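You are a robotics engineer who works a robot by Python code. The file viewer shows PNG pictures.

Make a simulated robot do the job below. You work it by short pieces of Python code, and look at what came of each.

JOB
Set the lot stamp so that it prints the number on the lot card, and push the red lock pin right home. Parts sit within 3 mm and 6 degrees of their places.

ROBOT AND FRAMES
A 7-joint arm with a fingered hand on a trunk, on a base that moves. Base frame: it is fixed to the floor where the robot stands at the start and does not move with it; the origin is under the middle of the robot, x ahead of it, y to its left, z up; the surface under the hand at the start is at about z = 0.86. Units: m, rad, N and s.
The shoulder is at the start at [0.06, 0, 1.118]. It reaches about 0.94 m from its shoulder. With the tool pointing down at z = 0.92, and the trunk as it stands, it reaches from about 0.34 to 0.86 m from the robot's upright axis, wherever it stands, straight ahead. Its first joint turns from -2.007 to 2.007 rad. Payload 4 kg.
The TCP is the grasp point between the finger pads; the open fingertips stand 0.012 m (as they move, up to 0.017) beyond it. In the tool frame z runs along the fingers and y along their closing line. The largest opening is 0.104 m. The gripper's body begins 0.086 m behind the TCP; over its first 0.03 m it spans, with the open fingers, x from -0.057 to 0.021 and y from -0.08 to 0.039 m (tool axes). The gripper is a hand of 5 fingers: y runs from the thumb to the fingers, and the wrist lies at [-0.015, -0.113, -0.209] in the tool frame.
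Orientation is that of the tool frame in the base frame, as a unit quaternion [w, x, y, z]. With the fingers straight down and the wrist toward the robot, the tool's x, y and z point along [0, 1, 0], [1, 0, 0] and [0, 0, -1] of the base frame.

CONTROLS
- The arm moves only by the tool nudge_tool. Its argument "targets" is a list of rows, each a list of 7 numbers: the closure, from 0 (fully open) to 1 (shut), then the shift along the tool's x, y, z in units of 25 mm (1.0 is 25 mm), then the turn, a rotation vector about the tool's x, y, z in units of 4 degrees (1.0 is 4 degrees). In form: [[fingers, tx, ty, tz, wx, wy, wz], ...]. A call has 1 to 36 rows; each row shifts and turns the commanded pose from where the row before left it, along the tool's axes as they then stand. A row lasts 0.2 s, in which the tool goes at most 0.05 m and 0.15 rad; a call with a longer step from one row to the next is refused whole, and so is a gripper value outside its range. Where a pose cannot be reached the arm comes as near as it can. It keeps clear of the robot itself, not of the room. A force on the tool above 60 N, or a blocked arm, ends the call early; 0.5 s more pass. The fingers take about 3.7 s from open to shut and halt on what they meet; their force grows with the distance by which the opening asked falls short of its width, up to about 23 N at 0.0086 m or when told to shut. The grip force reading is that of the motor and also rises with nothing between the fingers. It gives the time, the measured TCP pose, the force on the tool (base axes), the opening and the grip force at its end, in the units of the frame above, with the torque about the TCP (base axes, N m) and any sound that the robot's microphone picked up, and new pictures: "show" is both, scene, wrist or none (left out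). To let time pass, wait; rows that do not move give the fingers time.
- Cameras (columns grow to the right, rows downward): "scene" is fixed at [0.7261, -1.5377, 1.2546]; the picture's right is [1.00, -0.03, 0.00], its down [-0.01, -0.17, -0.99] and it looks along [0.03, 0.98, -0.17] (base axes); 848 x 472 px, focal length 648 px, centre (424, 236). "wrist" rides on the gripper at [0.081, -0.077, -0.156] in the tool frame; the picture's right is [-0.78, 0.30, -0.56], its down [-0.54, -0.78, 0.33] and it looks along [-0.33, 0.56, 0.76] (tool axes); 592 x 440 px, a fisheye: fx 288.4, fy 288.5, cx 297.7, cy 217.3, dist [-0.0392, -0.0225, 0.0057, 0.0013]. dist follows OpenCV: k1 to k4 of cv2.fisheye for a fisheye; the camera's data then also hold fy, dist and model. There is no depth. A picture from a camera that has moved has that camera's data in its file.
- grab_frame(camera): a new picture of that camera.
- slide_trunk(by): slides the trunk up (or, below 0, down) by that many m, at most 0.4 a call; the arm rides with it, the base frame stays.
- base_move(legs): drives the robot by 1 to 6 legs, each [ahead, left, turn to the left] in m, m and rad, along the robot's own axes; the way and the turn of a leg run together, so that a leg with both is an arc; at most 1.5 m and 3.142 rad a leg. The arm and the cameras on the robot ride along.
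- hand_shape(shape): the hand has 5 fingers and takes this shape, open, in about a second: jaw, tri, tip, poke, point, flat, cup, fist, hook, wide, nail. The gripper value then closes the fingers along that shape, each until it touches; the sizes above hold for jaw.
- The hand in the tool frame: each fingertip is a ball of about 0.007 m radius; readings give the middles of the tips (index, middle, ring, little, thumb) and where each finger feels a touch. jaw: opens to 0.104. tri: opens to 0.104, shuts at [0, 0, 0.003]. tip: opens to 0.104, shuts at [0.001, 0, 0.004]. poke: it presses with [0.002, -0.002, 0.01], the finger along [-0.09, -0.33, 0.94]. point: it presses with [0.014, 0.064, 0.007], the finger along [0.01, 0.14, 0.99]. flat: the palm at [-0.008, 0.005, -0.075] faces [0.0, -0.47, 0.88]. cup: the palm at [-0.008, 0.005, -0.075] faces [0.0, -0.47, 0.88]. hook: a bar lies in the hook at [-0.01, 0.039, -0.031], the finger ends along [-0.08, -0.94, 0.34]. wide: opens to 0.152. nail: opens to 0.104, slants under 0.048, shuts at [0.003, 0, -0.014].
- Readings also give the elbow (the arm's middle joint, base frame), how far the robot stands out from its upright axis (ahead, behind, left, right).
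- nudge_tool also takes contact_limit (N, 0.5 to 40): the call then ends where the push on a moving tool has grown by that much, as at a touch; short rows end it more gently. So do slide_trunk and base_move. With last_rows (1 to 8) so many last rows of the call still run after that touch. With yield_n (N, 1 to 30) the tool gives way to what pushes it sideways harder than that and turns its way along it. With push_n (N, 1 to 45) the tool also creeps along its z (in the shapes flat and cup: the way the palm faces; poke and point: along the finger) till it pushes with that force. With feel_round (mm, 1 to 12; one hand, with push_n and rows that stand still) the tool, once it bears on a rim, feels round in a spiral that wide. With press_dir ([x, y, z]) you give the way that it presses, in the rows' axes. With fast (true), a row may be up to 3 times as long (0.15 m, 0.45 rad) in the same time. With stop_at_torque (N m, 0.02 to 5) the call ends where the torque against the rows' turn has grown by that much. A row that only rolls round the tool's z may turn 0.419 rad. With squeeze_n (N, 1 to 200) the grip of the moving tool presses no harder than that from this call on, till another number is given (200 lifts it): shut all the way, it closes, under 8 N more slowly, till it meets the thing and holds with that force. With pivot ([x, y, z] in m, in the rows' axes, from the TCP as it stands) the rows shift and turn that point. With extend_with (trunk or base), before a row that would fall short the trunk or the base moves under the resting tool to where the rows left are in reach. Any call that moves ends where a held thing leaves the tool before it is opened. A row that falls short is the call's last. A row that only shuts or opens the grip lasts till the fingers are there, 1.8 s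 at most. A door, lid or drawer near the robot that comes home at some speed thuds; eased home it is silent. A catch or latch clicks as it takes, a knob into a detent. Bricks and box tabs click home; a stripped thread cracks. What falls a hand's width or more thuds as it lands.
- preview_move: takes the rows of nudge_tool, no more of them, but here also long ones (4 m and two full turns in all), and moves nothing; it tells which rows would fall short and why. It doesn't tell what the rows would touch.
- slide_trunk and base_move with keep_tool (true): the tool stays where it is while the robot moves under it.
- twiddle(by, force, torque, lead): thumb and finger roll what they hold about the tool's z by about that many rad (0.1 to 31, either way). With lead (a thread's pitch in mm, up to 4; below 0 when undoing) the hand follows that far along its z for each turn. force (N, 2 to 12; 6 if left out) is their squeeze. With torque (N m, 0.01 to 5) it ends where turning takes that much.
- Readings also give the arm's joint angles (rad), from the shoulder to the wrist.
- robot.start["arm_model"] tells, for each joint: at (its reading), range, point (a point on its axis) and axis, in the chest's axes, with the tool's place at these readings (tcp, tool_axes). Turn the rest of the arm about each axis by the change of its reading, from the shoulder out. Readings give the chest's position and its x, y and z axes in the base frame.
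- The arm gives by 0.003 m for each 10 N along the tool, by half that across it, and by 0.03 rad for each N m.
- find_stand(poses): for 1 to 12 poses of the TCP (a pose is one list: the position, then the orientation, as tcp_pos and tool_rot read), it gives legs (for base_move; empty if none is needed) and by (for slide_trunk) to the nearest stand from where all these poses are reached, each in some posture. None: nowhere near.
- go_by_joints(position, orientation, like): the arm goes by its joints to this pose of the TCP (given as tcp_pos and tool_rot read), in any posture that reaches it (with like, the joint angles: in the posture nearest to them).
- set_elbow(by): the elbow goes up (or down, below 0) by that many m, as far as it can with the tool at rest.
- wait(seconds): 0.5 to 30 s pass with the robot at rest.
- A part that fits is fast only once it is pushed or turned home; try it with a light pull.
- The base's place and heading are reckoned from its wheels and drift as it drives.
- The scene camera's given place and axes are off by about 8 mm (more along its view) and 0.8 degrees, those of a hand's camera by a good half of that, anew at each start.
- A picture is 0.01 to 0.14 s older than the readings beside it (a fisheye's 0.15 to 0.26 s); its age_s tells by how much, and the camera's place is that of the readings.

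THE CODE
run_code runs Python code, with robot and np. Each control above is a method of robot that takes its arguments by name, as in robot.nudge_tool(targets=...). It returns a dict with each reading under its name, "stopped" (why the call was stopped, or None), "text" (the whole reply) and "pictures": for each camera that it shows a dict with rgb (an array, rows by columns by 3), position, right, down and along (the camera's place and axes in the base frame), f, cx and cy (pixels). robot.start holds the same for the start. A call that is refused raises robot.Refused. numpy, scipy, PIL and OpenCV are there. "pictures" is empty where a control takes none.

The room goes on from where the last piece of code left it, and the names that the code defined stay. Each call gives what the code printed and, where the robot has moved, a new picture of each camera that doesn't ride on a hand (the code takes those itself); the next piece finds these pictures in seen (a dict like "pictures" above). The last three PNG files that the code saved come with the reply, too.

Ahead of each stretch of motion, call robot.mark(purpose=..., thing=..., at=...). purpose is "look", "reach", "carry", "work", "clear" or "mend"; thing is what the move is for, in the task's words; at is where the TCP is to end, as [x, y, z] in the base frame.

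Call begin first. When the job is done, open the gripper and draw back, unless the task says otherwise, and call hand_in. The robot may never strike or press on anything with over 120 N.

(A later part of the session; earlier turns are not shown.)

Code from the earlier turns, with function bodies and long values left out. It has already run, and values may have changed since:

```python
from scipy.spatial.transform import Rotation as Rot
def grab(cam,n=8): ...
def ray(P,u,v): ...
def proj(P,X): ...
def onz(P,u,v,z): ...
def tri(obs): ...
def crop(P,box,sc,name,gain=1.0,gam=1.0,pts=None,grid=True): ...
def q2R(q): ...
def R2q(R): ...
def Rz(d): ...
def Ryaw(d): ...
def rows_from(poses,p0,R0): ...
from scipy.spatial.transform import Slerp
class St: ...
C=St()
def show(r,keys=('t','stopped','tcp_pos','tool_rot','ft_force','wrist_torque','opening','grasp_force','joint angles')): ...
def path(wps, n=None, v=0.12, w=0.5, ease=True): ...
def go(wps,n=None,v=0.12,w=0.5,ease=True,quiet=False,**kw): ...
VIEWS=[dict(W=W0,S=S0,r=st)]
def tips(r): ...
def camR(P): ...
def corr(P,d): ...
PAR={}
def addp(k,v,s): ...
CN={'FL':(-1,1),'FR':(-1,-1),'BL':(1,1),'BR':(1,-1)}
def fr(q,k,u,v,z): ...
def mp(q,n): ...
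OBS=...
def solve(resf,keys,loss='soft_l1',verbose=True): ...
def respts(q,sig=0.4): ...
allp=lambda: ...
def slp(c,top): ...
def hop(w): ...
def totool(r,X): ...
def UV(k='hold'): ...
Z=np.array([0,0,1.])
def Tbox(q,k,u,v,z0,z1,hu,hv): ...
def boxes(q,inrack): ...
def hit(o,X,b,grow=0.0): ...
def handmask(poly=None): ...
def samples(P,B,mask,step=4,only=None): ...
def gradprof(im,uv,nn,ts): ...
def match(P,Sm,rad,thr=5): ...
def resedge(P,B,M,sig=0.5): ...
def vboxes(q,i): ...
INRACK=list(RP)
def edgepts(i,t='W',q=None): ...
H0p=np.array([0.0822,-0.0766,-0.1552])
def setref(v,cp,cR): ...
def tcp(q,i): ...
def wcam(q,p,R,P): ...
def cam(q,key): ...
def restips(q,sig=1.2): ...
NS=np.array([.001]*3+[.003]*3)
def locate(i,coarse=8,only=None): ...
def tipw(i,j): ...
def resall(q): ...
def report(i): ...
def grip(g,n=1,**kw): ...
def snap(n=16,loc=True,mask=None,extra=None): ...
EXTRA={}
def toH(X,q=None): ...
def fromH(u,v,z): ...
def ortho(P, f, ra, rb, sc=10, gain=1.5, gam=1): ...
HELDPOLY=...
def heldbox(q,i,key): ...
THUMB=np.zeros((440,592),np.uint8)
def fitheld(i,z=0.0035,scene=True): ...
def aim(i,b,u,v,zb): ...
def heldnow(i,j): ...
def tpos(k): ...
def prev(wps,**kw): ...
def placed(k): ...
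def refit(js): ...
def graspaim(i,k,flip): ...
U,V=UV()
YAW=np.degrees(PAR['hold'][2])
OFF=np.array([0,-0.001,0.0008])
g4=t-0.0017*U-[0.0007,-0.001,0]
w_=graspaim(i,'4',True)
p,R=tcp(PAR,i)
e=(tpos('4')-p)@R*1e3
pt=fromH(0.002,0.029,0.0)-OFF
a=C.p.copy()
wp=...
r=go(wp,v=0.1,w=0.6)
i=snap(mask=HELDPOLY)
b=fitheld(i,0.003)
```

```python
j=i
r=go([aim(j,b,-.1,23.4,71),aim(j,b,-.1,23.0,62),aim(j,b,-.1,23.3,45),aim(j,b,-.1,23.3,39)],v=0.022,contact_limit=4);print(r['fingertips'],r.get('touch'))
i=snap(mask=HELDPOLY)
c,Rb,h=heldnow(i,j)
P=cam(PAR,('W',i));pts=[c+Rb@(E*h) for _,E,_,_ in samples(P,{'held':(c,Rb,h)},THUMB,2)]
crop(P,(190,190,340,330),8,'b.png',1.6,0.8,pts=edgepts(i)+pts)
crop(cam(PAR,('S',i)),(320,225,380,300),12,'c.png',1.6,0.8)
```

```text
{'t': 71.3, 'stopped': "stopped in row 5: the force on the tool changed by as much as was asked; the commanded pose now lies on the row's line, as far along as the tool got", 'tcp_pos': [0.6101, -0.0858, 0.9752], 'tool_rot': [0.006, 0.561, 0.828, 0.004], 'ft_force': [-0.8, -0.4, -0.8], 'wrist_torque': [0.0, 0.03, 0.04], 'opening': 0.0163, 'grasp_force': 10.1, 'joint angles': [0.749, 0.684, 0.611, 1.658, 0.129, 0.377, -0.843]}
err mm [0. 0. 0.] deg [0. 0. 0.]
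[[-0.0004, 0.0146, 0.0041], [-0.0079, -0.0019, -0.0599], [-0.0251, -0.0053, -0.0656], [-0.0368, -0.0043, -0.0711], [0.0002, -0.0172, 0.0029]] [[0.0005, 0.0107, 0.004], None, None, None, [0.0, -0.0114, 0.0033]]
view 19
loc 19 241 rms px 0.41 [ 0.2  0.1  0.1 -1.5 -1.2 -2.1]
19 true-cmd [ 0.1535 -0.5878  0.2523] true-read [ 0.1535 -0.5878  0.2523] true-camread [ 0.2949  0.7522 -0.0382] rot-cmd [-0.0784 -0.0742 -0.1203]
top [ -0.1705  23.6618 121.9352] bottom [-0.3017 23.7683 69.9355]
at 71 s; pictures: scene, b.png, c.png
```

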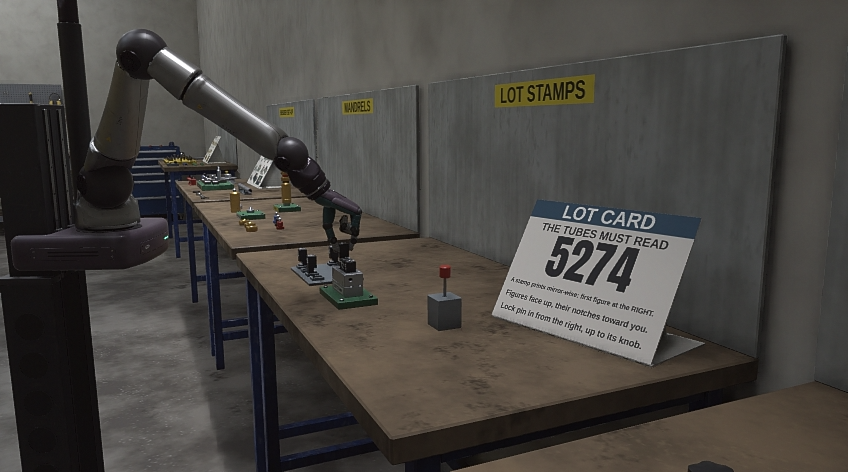

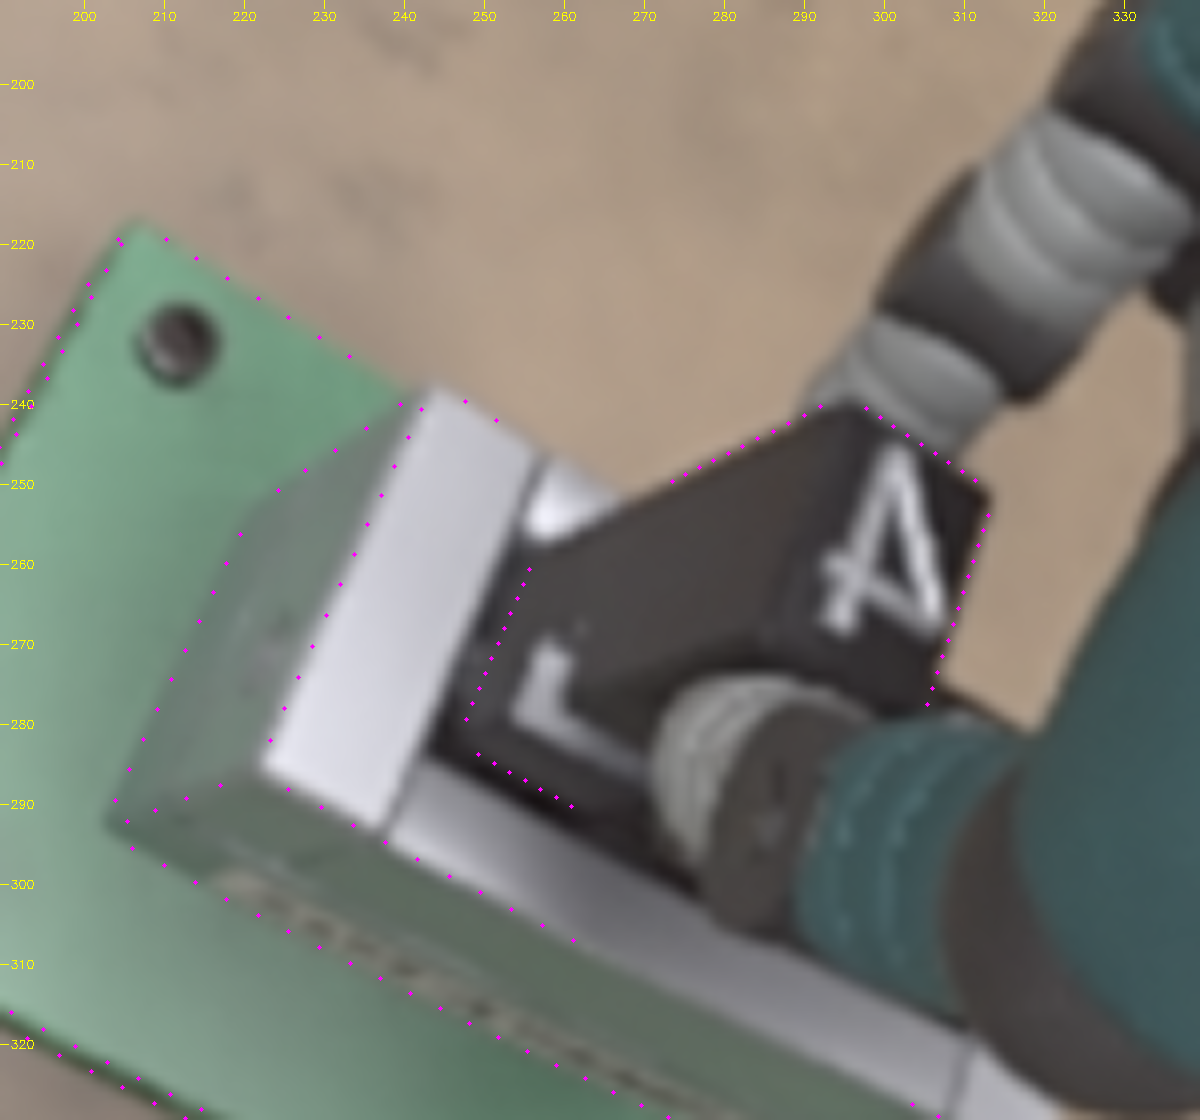

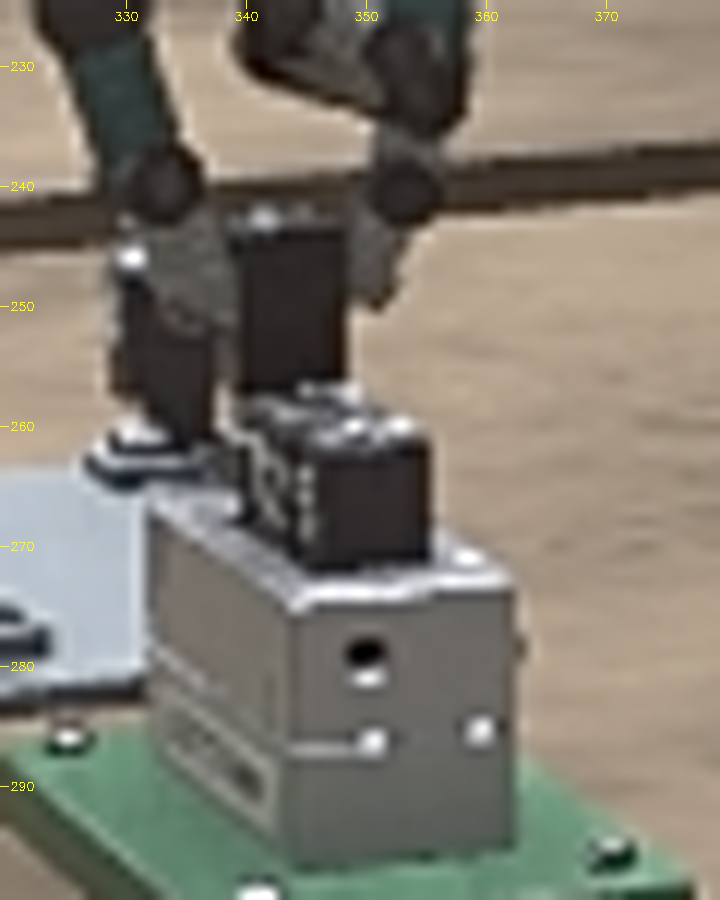

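```python
r=go([(1,C.p-0.0002*V-[0,0,0.0305],C.R)],v=0.015,contact_limit=5);print(r['fingertips'],r.get('touch'))
i=snap(mask=HELDPOLY)
c,Rb,h=heldnow(i,j)
P=cam(PAR,('W',i));pts=[c+Rb@(E*h) for _,E,_,_ in samples(P,{'held':(c,Rb,h)},THUMB,2)]
crop(P,(190,190,340,330),8,'b.png',1.6,0.8,pts=edgepts(i)+pts)
crop(cam(PAR,('S',i)),(320,225,380,300),12,'c.png',1.6,0.8)
```

```text
{'t': 74.5, 'stopped': None, 'tcp_pos': [0.61, -0.0858, 0.9476], 'tool_rot': [0.006, 0.561, 0.828, 0.004], 'ft_force': [-0.1, 1.2, -0.7], 'wrist_torque': [0.0, 0.0, 0.0], 'opening': 0.0163, 'grasp_force': 10.7, 'joint angles': [0.745, 0.745, 0.606, 1.67, 0.117, 0.314, -0.864]}
err mm [-0.1733  0.1861  2.9   ] deg [0. 0. 0.]
[[-0.0004, 0.0146, 0.0041], [-0.0079, -0.0019, -0.0599], [-0.0251, -0.0053, -0.0656], [-0.0368, -0.0043, -0.0711], [0.0007, -0.0173, 0.0035]] [[-0.0007, 0.0101, 0.0039], None, None, None, [-0.0001, -0.012, 0.0029]]
view 20
loc 20 252 rms px 0.39 [ 0.3  0.4 -0.9 -1.6 -0.6 -1.9]
20 true-cmd [ 0.3832 -0.6767  1.8372] true-read [ 0.5566 -0.8627 -1.0628] true-camread [ 0.1331  1.7388 -0.7853] rot-cmd [-0.0855 -0.0571 -0.0845]
top [ 0.0124 23.2945 93.0202] bottom [-0.1356 23.4007 41.0206]
at 74 s; pictures: scene, b.png, c.png
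```

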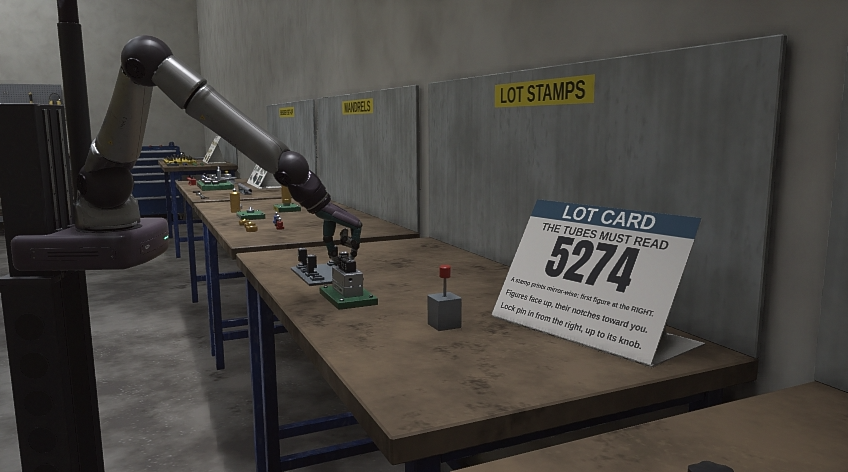

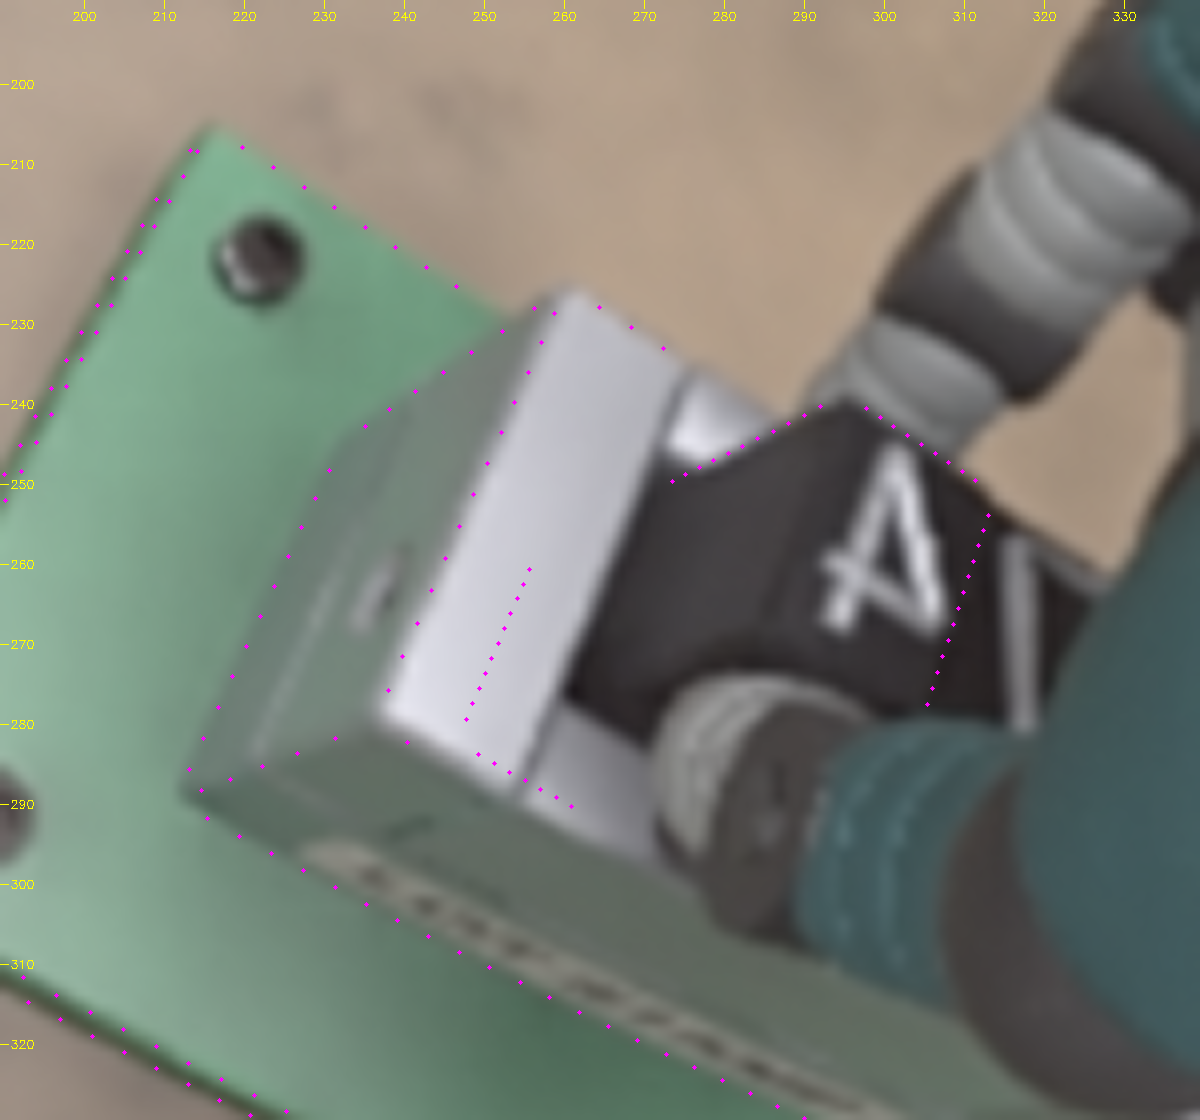

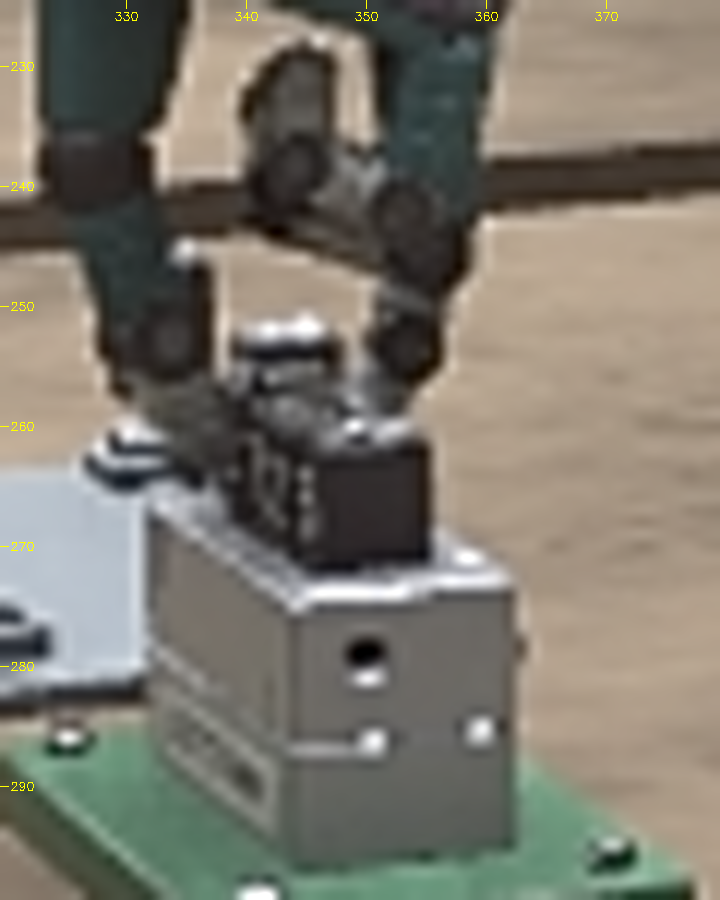

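```python
PS=cam(PAR,('S',0))
addp('blk',[0.79,-0.30,PAR['hold'][2]],.1);addp('bs',[.024,.024,.06],.1)
def bp(c,top): return lambda q: fr(q,'blk',CN[c][0]*q['bs'][0],CN[c][1]*q['bs'][1],q['bs'][2]*top)
BO=[(bp('FR',0),438,330.5),(bp('BR',0),460.5,327.3),(bp('FL',0),427.5,323.7),(bp('FL',1),426.8,294.7),(bp('FR',1),437.8,301),(bp('BR',1),461,297.8),(bp('BL',1),449,291.5)]
solve(lambda q:np.concatenate([(proj(PS,np.array([l[0](q) for l in BO]))-np.array([l[1:] for l in BO])).ravel()/0.4,[(q['bs'][0]-q['bs'][1])/1e-4]]),['blk','bs'])
bc=fr(PAR,'blk',0,0,0);print(bc,toH(bc))
def hz(u,v,c):
    d=ray(PS,u,v);t=(c-PS['position'])[:2]@d[:2]/(d[:2]@d[:2]);return PS['position']+t*d
for uv in[(444.6,266),(444.4,276.3),(444,296),(439,271),(450,271),(442.7,286),(445.8,286)]: print(uv,hz(*uv,bc))
print('hole',hop('R')(PAR))
Sx=grab('scene',16);crop(Sx,(330,250,370,300),20,'c.png',1.6,0.8)
```

```text
blk [ 819.34 -322.54  386.47] +- [ 0.34  1.5  12.88]
bs [24.25 24.26 58.49] +- [0.3  0.31 0.59]
rms 0.473640866904478
[ 0.8193 -0.3225  0.8606] [ 0.1085 -0.2736  0.    ]
(444.6, 266) [ 0.8212 -0.3227  0.9786]
(444.4, 276.3) [ 0.8208 -0.3227  0.9585]
(444, 296) [ 0.82   -0.3226  0.9195]
(439, 271) [ 0.8105 -0.3219  0.9689]
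(450, 271) [ 0.8315 -0.3236  0.9689]
(442.7, 286) [ 0.8175 -0.3224  0.9393]
(445.8, 286) [ 0.8235 -0.3229  0.9393]
hole [ 0.6285 -0.1535  0.9149]
at 74 s; pictures: c.png
```

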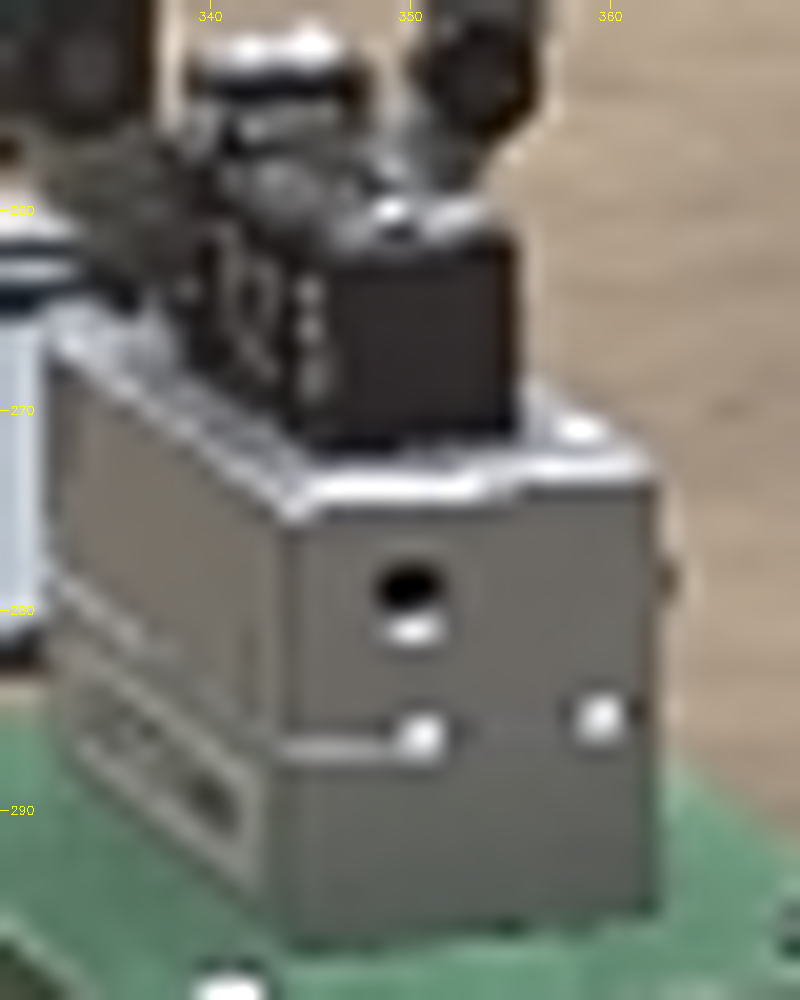

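```python
A=52
def Rtilt(d): return Rot.from_rotvec(U*np.radians(d)).as_matrix()@Ryaw(YAW)
Rpick=Rtilt(-A);Rins=Rtilt(90-A);print(Rpick[:,2],Rins[:,2],Rins@Rpick.T@(-Z),V)
knob=np.array([0.8208,-0.3227,0.9705]);PINCH=np.array([0,-0.0015,0.0035])
gp=knob-Rpick@PINCH;hole=hop('R')(PAR)
a=C.p.copy()
seq=[(0.55,a+[0,0,0.04],C.R),(0.55,(a+gp)/2+[0,0,0.07],Rtilt(-A/2)),(0.55,gp+[0,0,0.035]+0.015*V,Rpick),(0.55,gp,Rpick),(1,gp+[0,0,0.075],Rpick),(1,(gp+hole-0.125*V)/2+[0,0,0.09],Rtilt(-5)),(1,hole-0.125*V,Rins),(1,hole-0.012*V,Rins)]
print(robot.preview_move(targets=rows_from(seq,C.p,C.R))['text'])
for uv in[(492,315),(650,366)]: print(onz(PS,*uv,0.861),toH(onz(PS,*uv,0.861)))
for g,p,R in seq: print('tcp',toH(p),'cam',toH(p+R@H0p),'wrist',toH(p+R@[-0.015,-0.113,-0.209]))
```

```text
[ 0.2889 -0.7332 -0.6157] [-0.2257  0.5728 -0.788 ] [-0.3666  0.9304 -0.    ] [-0.3666  0.9304  0.    ]
would fall short: row 7 (row 7: joint 4 at its end (1 is at the shoulder); short by 0.046 m and 0.262 rad; another posture of the arm reaches the last pose; with extend_with the robot looks for a place from which the rows are in reach)
fingertips at the last pose, as now bent (base frame): [[0.647, -0.156, 0.914], [0.648, -0.204, 0.958], [0.652, -0.222, 0.953], [0.656, -0.234, 0.95], [0.617, -0.168, 0.915]]
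[ 0.9228 -0.2619  0.861 ] [ 0.227  -0.2551  0.0004]
[ 1.1332 -0.5582  0.861 ] [ 0.3142 -0.6079  0.0004]
tcp [0.0006 0.0231 0.1241] cam [-0.0784  0.1058  0.2778] wrist [-0.1151  0.0088  0.3316]
tcp [ 0.056  -0.1242  0.1681] cam [-0.0206  0.0177  0.2715] wrist [-0.057  -0.0461  0.3625]
tcp [ 0.1113 -0.2566  0.147 ] cam [ 0.0347 -0.0836  0.1778] wrist [-0.0017 -0.1011  0.2875]
tcp [ 0.1113 -0.2716  0.112 ] cam [ 0.0347 -0.0986  0.1428] wrist [-0.0017 -0.1161  0.2525]
tcp [ 0.1113 -0.2716  0.187 ] cam [ 0.0347 -0.0986  0.2178] wrist [-0.0017 -0.1161  0.3275]
tcp [ 0.0521 -0.2215  0.1732] cam [-0.0245 -0.1261  0.3206] wrist [-0.0609 -0.2182  0.3827]
tcp [-0.0071 -0.1714  0.0543] cam [-0.0837 -0.2022  0.2272] wrist [-0.1201 -0.3119  0.2097]
tcp [-0.0071 -0.0584  0.0543] cam [-0.0837 -0.0892  0.2272] wrist [-0.1201 -0.1989  0.2097]
at 74 s; pictures: scene
```

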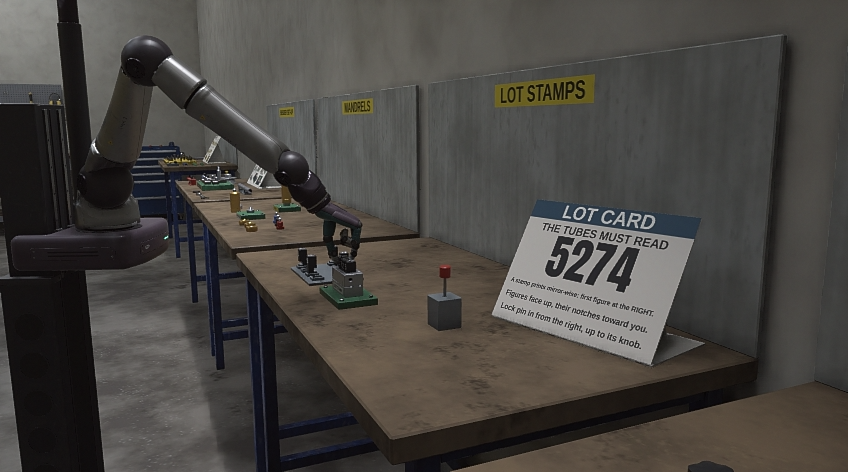

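```python
for A,psi in[(66,15),(70,20),(74,25)]:
    Rpick=Rz(psi)@Rtilt(-A);Rins=Rtilt(90-A);gp=knob-Rpick@PINCH
    mid=lambda R1,R2,t=.5: Slerp([0,1],Rot.from_matrix([R1,R2]))(t).as_matrix()
    seq=[(0.55,a+[0,0,0.04],C.R),(0.55,(a+gp)/2+[0,0,0.08],mid(C.R,Rpick)),(0.55,gp+[0,0,0.02]-0.03*Rpick[:,2],Rpick),(0.55,gp,Rpick),(1,gp+[0,0,0.075],Rpick),(1,(gp+hole-0.125*V)/2+[0,0,0.09],mid(Rpick,Rins)),(1,hole-0.135*V,Rins),(1,hole-0.012*V,Rins)]
    print(A,psi,robot.preview_move(targets=rows_from(seq,C.p,C.R))['text'].split('\n')[0])
    for g,p,R in seq: print('tcp',toH(p),'cam',toH(p+R@H0p),'wrist',toH(p+R@[-0.015,-0.113,-0.209]),np.linalg.norm(p+R@[-0.015,-0.113,-0.209]-[0.06,0,1.118]).round(3))
crop(VIEWS[16]['S'],(310,135,400,250),9,'a.png',2,0.7)
crop(VIEWS[12]['S'],(240,140,340,255),9,'b.png',2,0.7)
```

```text
66 15 every row is in reach
tcp [0.0006 0.0231 0.1241] cam [-0.0784  0.1058  0.2778] wrist [-0.1151  0.0088  0.3316] 0.476
tcp [ 0.0555 -0.1239  0.1777] cam [-0.0447  0.0177  0.2591] wrist [-0.0781 -0.0393  0.3556] 0.538
tcp [ 0.1034 -0.2444  0.1435] cam [-0.016  -0.0949  0.1315] wrist [-0.0536 -0.0951  0.2422] 0.585
tcp [ 0.1105 -0.2708  0.1113] cam [-0.0089 -0.1214  0.0993] wrist [-0.0465 -0.1215  0.21  ] 0.61
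tcp [ 0.1105 -0.2708  0.1863] cam [-0.0089 -0.1214  0.1743] wrist [-0.0465 -0.1215  0.285 ] 0.608
tcp [ 0.0517 -0.2211  0.1728] cam [-0.0476 -0.1007  0.2839] wrist [-0.0789 -0.1769  0.3669] 0.636
tcp [-0.0071 -0.1814  0.0543] cam [-0.0837 -0.1695  0.2295] wrist [-0.1201 -0.2801  0.2391] 0.687
tcp [-0.0071 -0.0584  0.0543] cam [-0.0837 -0.0465  0.2295] wrist [-0.1201 -0.1571  0.2391] 0.586
70 20 every row is in reach
tcp [0.0006 0.0231 0.1241] cam [-0.0784  0.1058  0.2778] wrist [-0.1151  0.0088  0.3316] 0.476
tcp [ 0.0554 -0.1238  0.1776] cam [-0.0525  0.0159  0.2522] wrist [-0.0856 -0.0393  0.3498] 0.531
tcp [ 0.1005 -0.2442  0.1413] cam [-0.031  -0.107   0.1172] wrist [-0.0711 -0.1031  0.2269] 0.578
tcp [ 0.1101 -0.2707  0.1111] cam [-0.0214 -0.1334  0.0869] wrist [-0.0615 -0.1296  0.1967] 0.606
tcp [ 0.1101 -0.2707  0.1861] cam [-0.0214 -0.1334  0.1619] wrist [-0.0615 -0.1296  0.2717] 0.603
tcp [ 0.0515 -0.2211  0.1727] cam [-0.0556 -0.0977  0.2728] wrist [-0.0864 -0.1695  0.3597] 0.625
tcp [-0.0071 -0.1814  0.0543] cam [-0.0837 -0.1573  0.2282] wrist [-0.1201 -0.267   0.2456] 0.676
tcp [-0.0071 -0.0584  0.0543] cam [-0.0837 -0.0343  0.2282] wrist [-0.1201 -0.144   0.2456] 0.575
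74 25 every row is in reach
tcp [0.0006 0.0231 0.1241] cam [-0.0784  0.1058  0.2778] wrist [-0.1151  0.0088  0.3316] 0.476
tcp [ 0.0552 -0.1237  0.1775] cam [-0.0601  0.0135  0.2451] wrist [-0.0934 -0.0401  0.3436] 0.525
tcp [ 0.0976 -0.2445  0.1391] cam [-0.0445 -0.1211  0.1029] wrist [-0.088  -0.1139  0.2111] 0.575
tcp [ 0.1098 -0.2706  0.1108] cam [-0.0323 -0.1473  0.0746] wrist [-0.0758 -0.1401  0.1829] 0.605
tcp [ 0.1098 -0.2706  0.1858] cam [-0.0323 -0.1473  0.1496] wrist [-0.0758 -0.1401  0.2579] 0.601
tcp [ 0.0513 -0.221   0.1726] cam [-0.0635 -0.0958  0.2611] wrist [-0.0944 -0.163   0.3516] 0.613
tcp [-0.0071 -0.1814  0.0543] cam [-0.0837 -0.1452  0.2261] wrist [-0.1201 -0.2535  0.2511] 0.664
tcp [-0.0071 -0.0584  0.0543] cam [-0.0837 -0.0222  0.2261] wrist [-0.1201 -0.1305  0.2511] 0.565
at 74 s; pictures: scene, a.png, b.png
```

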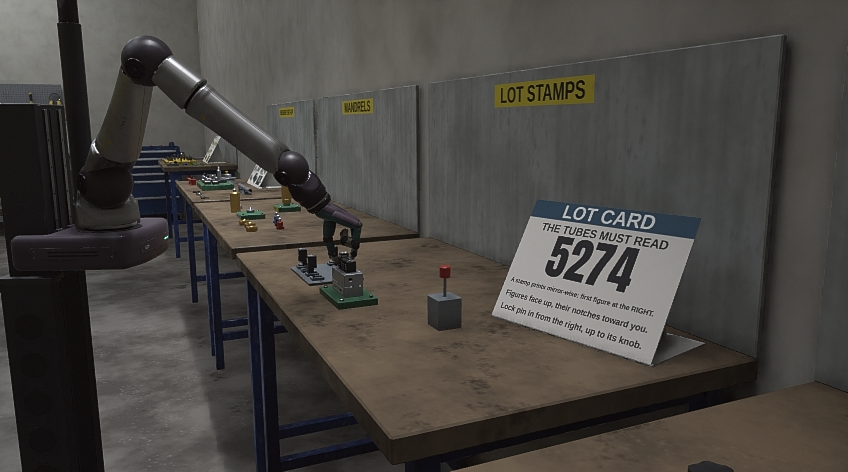

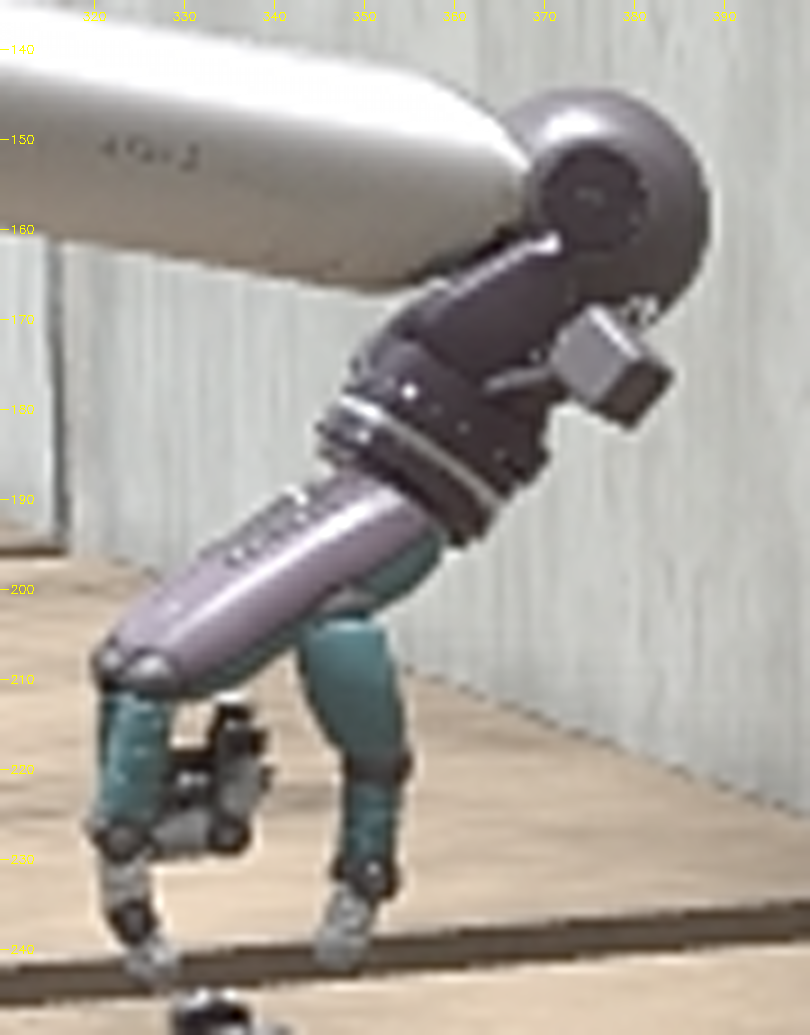

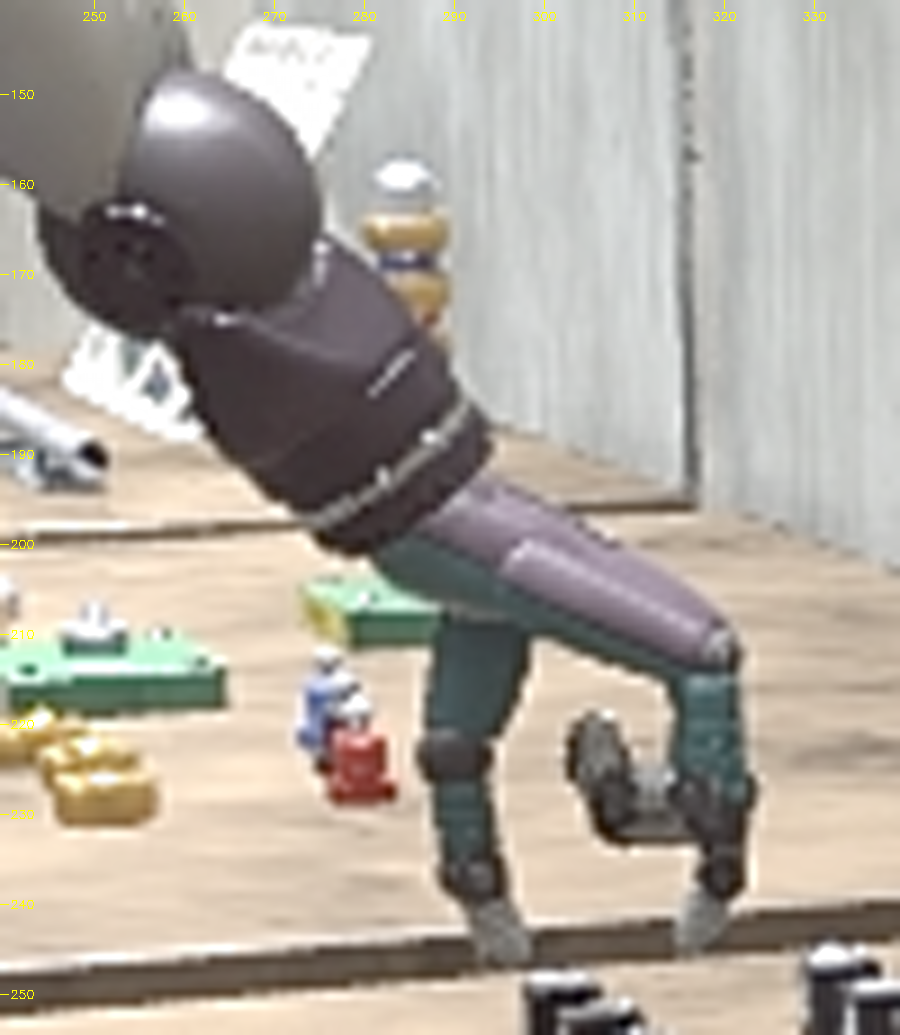

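```python
r=go([(1,C.p-[0,0,0.0016],C.R)],n=2,ease=False,contact_limit=4)
A,psi=70,20
Rpick=Rz(psi)@Rtilt(-A);Rins=Rtilt(90-A);gp=knob-Rpick@PINCH
a=C.p.copy()
robot.mark(purpose='clear',thing='figure 4',at=list(a+[0,0,0.04]))
r=grip(0.58);print(r['opening'],r['fingertips'],r.get('touch'))
assert r['opening']>0.032
addp('p4',[0,.0233,.0395,0],np.array([.001,.001,.001,.02]));EXTRA['P4']=placed('4')
robot.mark(purpose='reach',thing='red lock pin',at=list(gp))
pre=gp+[0,0,0.008]-0.035*Rpick[:,2]
wp=[(0.58,a+[0,0,0.04],C.R),(0.55,(a+gp)/2+[0,0,0.075],mid(C.R,Rpick)),(0.55,pre+[0,0,0.025]+0.012*V,mid(C.R,Rpick,.95)),(0.55,pre,Rpick)]
r=go(wp,v=0.12,w=0.5);print(r['text'])
EXTRA['blk']=lambda q,i: Tbox(q,'blk',0,0,0,q['bs'][2],*q['bs'][:2])
i=snap(loc=False)
crop(cam(PAR,('W',i)),(0,0,592,440),2,'a.png',1.4,pts=edgepts(i)+[knob])
crop(cam(PAR,('W',i)),(160,180,340,340),7,'b.png',1.6,pts=edgepts(i)+[knob])
crop(cam(PAR,('S',i)),(380,225,480,335),10,'c.png',1.6,0.8,pts=[tipw(i,0)(PAR),tipw(i,4)(PAR),knob])
```

```text
{'t': 75.4, 'stopped': None, 'tcp_pos': [0.6103, -0.0863, 0.9441], 'tool_rot': [0.006, 0.561, 0.828, 0.003], 'ft_force': [-0.1, -0.8, -0.1], 'wrist_torque': [-0.02, 0.0, -0.02], 'opening': 0.0163, 'grasp_force': 9.6, 'joint angles': [0.744, 0.749, 0.604, 1.672, 0.115, 0.309, -0.864]}
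err mm [ 0.1267 -0.3139  1.    ] deg [-0.0948  0.0643 -0.0007]
0.0438 [[0.0, 0.0298, 0.0042], [-0.0096, -0.0039, -0.0475], [-0.0248, -0.0076, -0.0561], [-0.0366, -0.0081, -0.0613], [0.0003, -0.0304, 0.0038]] None
{'t': 81.7, 'stopped': None, 'tcp_pos': [0.7973, -0.2948, 0.9945], 'tool_rot': [0.524, 0.338, 0.747, -0.232], 'ft_force': [-0.6, 1.0, 0.2], 'wrist_torque': [0.0, 0.0, -0.02], 'opening': 0.0456, 'grasp_force': 0.1, 'joint angles': [0.614, 1.052, 0.36, 1.229, -0.447, -0.372, -1.304]}
err mm [-0.6487 -0.1879  2.8322] deg [ 0.3632 -0.2608  0.1091]
t: 81.7
tcp_pos: [0.7973, -0.2948, 0.9945]
tool_rot: [0.524, 0.338, 0.747, -0.232]
ft_force: [-0.6, 1.0, 0.2]
wrist_torque: [0.0, 0.0, -0.02]
opening: 0.0456
grasp_force: 0.1
shape: tip
fingertips: [[-0.0001, 0.0306, 0.0037], [-0.0096, -0.0039, -0.0475], [-0.0251, -0.0062, -0.0554], [-0.0366, -0.0081, -0.0613], [0.0, -0.0309, 0.003]]
joint angles: [0.614, 1.052, 0.36, 1.229, -0.447, -0.372, -1.304]
elbow: [0.3078, -0.173, 1.2921]
joints allow a turn about the tool's z of: [5.76, -2.443]
trunk travel left (down, up): [-0.698, 0.292]
robot x, y, heading: [0.0017, -0.0001, -0.004]
stands out: [0.832, 0.276, 0.276, 0.33]
chest position: [0.0018, -0.0007, 1.1178]
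chest axes: [[1.0, 0.0, -0.002], [0.0, 1.0, 0.0004], [0.002, -0.0004, 1.0]]
view 21
at 82 s; pictures: scene, a.png, b.png, c.png
```

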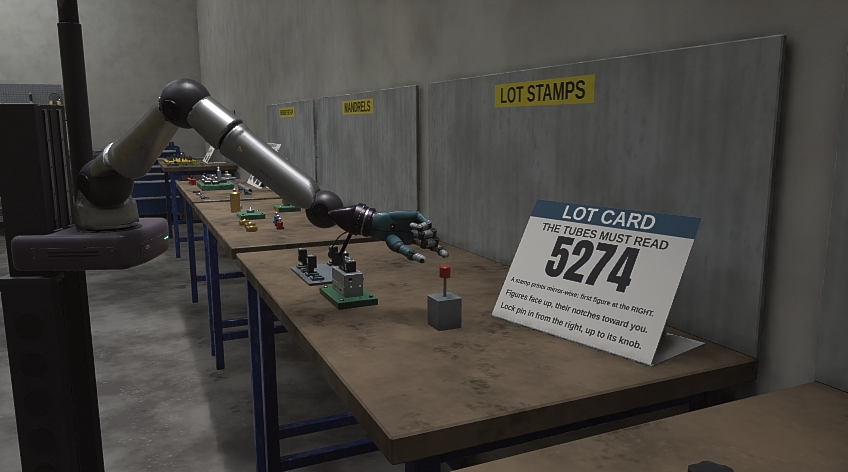

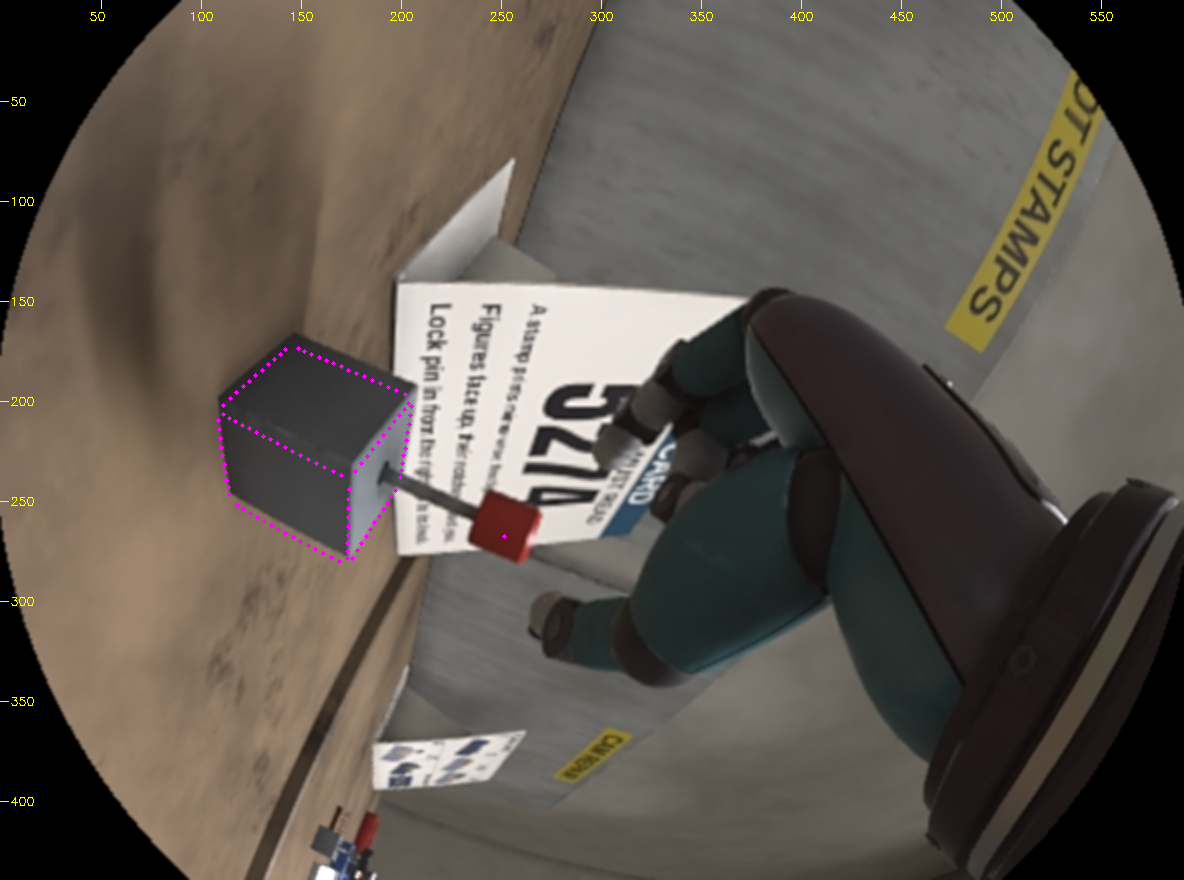

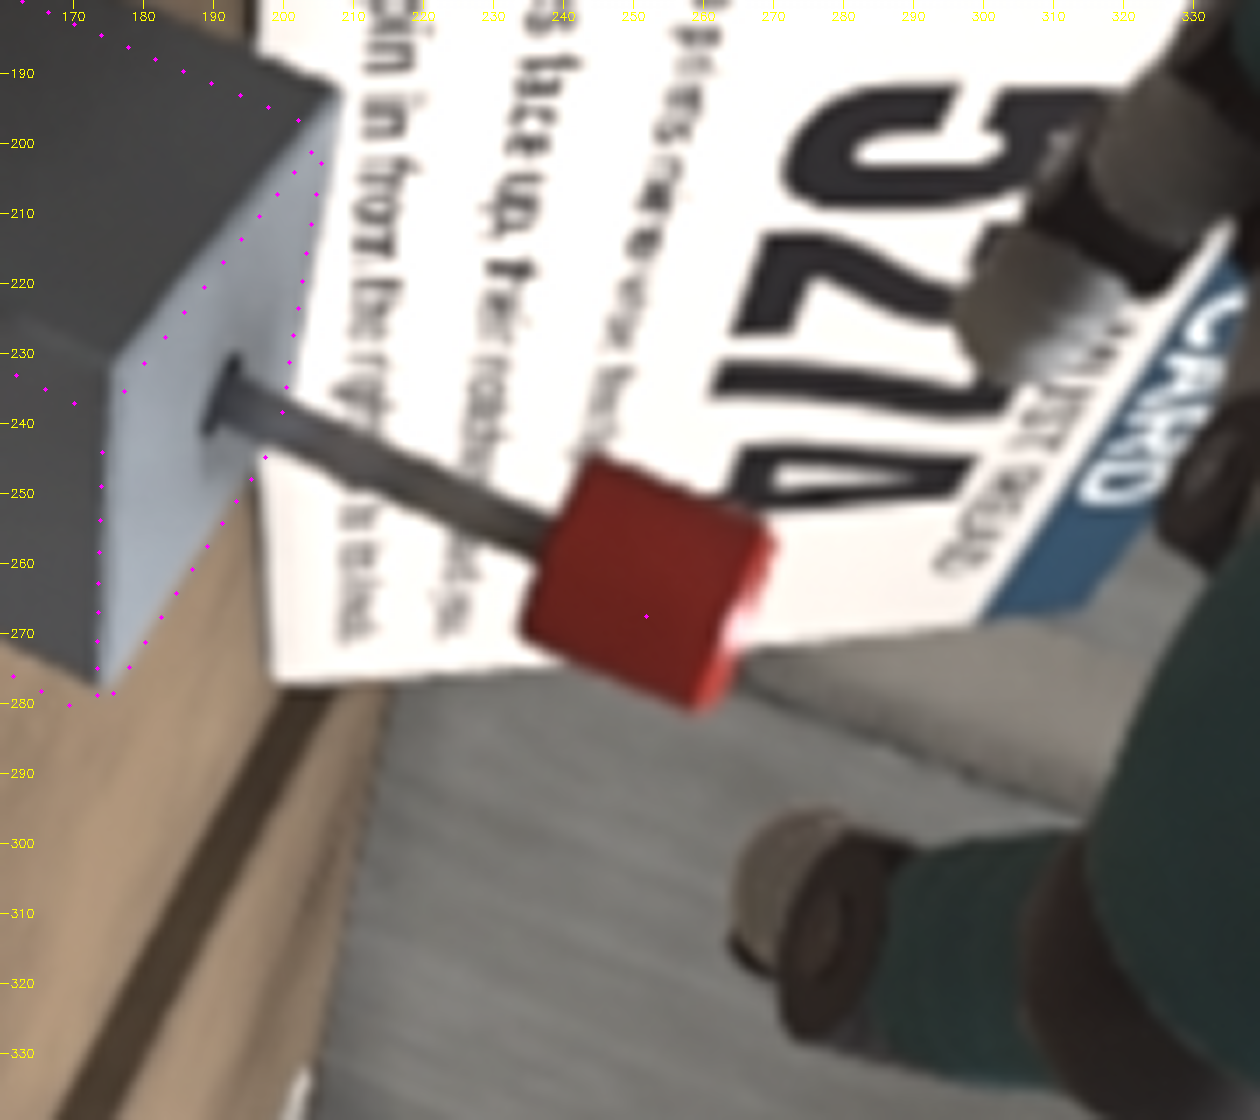

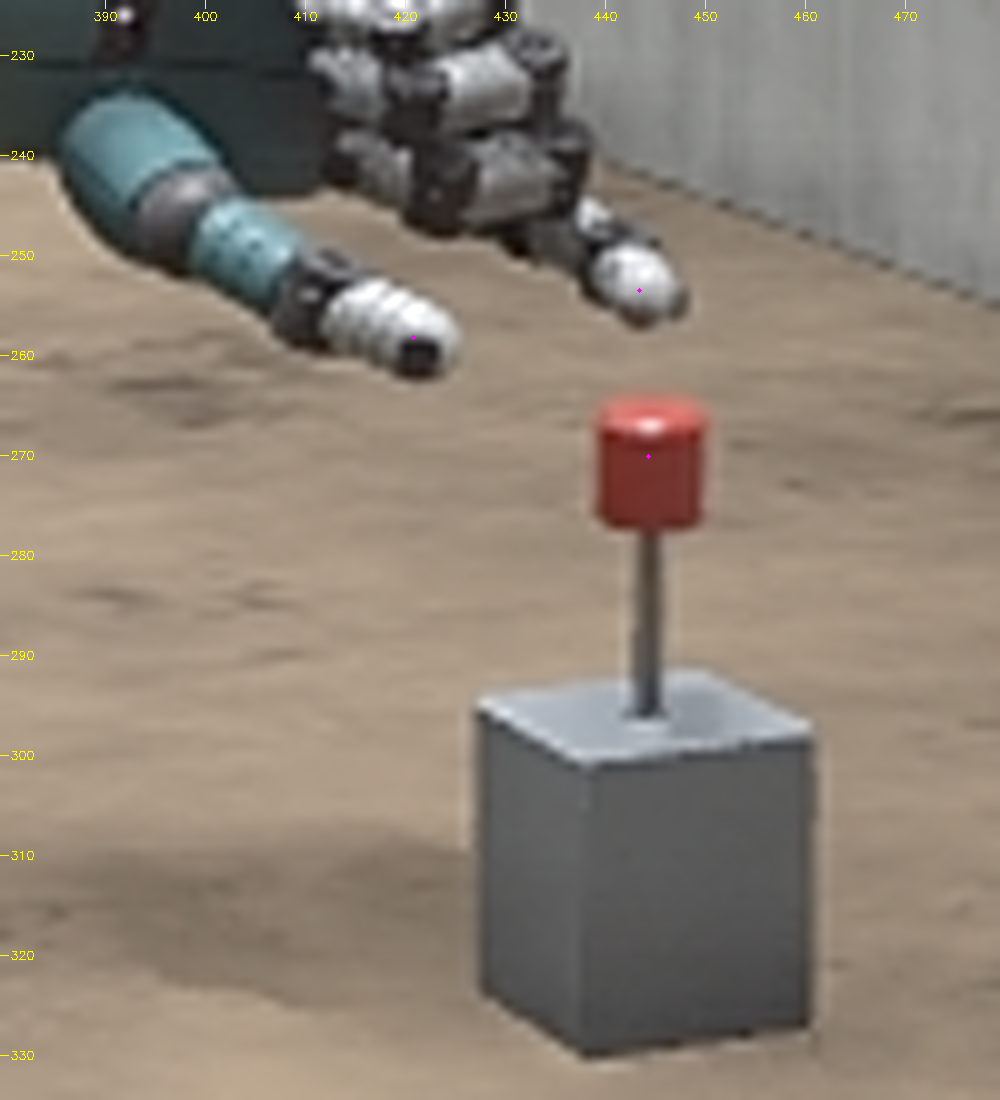

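```python
addp('n21',[0]*6,NS);addp('kn',knob,.1)
OBS[('S',0)]+=BO+[(tipw(21,4),421.3,258.3),(tipw(21,0),444,253.4),(lambda q:q['kn'],444.5,271.2)]
OBS[('W',21)]=[(bp('FL',1),175.3,231.7),(bp('BL',1),208.7,192),(bp('FR',1),173.7,278.3),(bp('FL',0),108,199),(bp('BL',0),147,166.3),(bp('FR',0),113.3,246.5),(lambda q:q['kn'],251.5,262.6)]
for k in (4,9,11,13,19,20): VIEWS[k]['use']=False
import time;t_=time.time()
keys=[k for k in PAR if not(k[0]=='n' and not VIEWS[int(k[1:])].get('use',True))]
solve(resall,keys,verbose=False);print(time.time()-t_)
for k in PAR:
    if k[0] not in 'no': print(k,np.round(PAR[k]*1e3,2))
report(21)
for key in[('W',21),('S',0)]:
    P=cam(PAR,key);print([np.round(proj(P,mp(PAR,l[0]))-l[1:3],1).tolist() for l in OBS[key][-14:]])
P=cam(PAR,('W',21));D=np.linalg.norm(PAR['kn']-P['position'])
ang=lambda a,b:np.arccos(ray(P,*a)@ray(P,*b))*D*1e3
print('dia',ang((243.5,243.8),(233,270.3)),'len',ang((243.5,243.8),(269.5,253.5)),ang((233,270.3),(259,282.3)))
p,R=tcp(PAR,21);print('knob in tool',(PAR['kn']-p)@R*1e3)
```

```text
10.161498069763184
w [ 2.77  6.97 10.31 -6.33 -5.59  5.12]
s [-0.64  3.78  8.87 -2.08 12.44  7.13]
rack [544.99 133.   376.  ]
hold [ 618.23 -107.66  375.05]
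rp [69.61 99.51  7.34]
pitch [85.22 48.11]
ty [10.56  7.67 59.36]
zt [860.18]
hb [21.44 46.7  66.55]
gp [44.83 74.86 14.12]
sc [33.02 63.15 16.74]
sl [12.1  33.76 39.75 65.55]
ho [-7.11 54.64]
p5 [ -0.18 -25.41  39.5    0.15]
p2 [ 0.  -9.2 39.5  0. ]
p7 [-0.1   6.48 39.5  -0.03]
blk [ 819.76 -318.21  372.3 ]
bs [24.81 24.7  58.56]
p4 [-0.  23.3 39.5  0. ]
kn [ 821.18 -319.18  968.83]
21 true-cmd [-0.0831 -1.0638  3.3319] true-read [ 0.5656 -0.876   0.4997] true-camread [ 0.3508  0.3129 -0.1785] rot-cmd [ 0.3256 -0.2275  0.1335]
[[0.1, 0.6], [-0.6, 0.1], [-0.1, 0.1], [0.3, -0.5], [-0.3, -0.2], [1.2, -0.1], [-0.1, -0.0]]
[[-0.3, -0.1], [-0.2, 0.4], [0.5, 0.3], [-0.2, -0.2], [-0.4, 0.0], [0.4, -0.2], [-0.6, -0.4], [-0.0, -0.2], [-0.2, -0.3], [0.0, -0.1], [0.6, 0.2], [-0.1, 0.1], [-0.1, 0.3], [0.0, -0.3]]
dia 20.86350406786567 len 20.224073619513824 20.742796076866192
knob in tool [13.2288  1.6296 40.0427]
at 82 s; pictures: none, as the robot has not moved
```

```python
U,V=UV();YAW=np.degrees(PAR['hold'][2])
kp=PAR['kn']+[0,0,0.002];gp=kp-Rpick@PINCH
p,R=tcp(PAR,21)
r=go([(0.62,C.p+gp-p,Rpick@R.T@C.R)],v=0.05);print(r['fingertips'])
i=snap();p,R=tcp(PAR,i);print('pinch point in tool',(kp-p)@R*1e3)
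crop(cam(PAR,('W',i)),(180,180,350,330),7,'b.png',1.6,pts=edgepts(i)+[kp,tipw(i,0)(PAR),tipw(i,4)(PAR)])
crop(cam(PAR,('S',i)),(405,240,475,310),14,'c.png',1.6,0.8,pts=[tipw(i,0)(PAR),tipw(i,4)(PAR),kp])
```

```text
{'t': 83.5, 'stopped': None, 'tcp_pos': [0.8219, -0.3139, 0.971], 'tool_rot': [0.525, 0.335, 0.746, -0.235], 'ft_force': [0.1, -0.1, 0.2], 'wrist_torque': [0.0, -0.02, -0.02], 'opening': 0.0406, 'grasp_force': 0.1, 'joint angles': [0.628, 1.178, 0.415, 1.066, -0.525, -0.318, -1.306]}
err mm [1.6912 0.7635 2.3035] deg [ 0.1868 -0.4367  0.309 ]
[[-0.0007, 0.0273, 0.0033], [-0.0096, -0.0039, -0.0475], [-0.0251, -0.0062, -0.0554], [-0.0366, -0.0081, -0.0613], [0.0001, -0.0272, 0.003]]
view 22
loc 22 104 rms px 0.54 [ 2.  -0.8 -0.9 -1.8  5.3 -4. ]
22 true-cmd [3.2653 0.1281 1.8676] true-read [ 1.5741 -0.6354 -0.4359] true-camread [ 2.3985 -0.9348 -1.4142] rot-cmd [ 0.1056 -0.1063  0.0559]
pinch point in tool [-0.9034 -4.7959  1.7671]
at 84 s; pictures: scene, b.png, c.png
```

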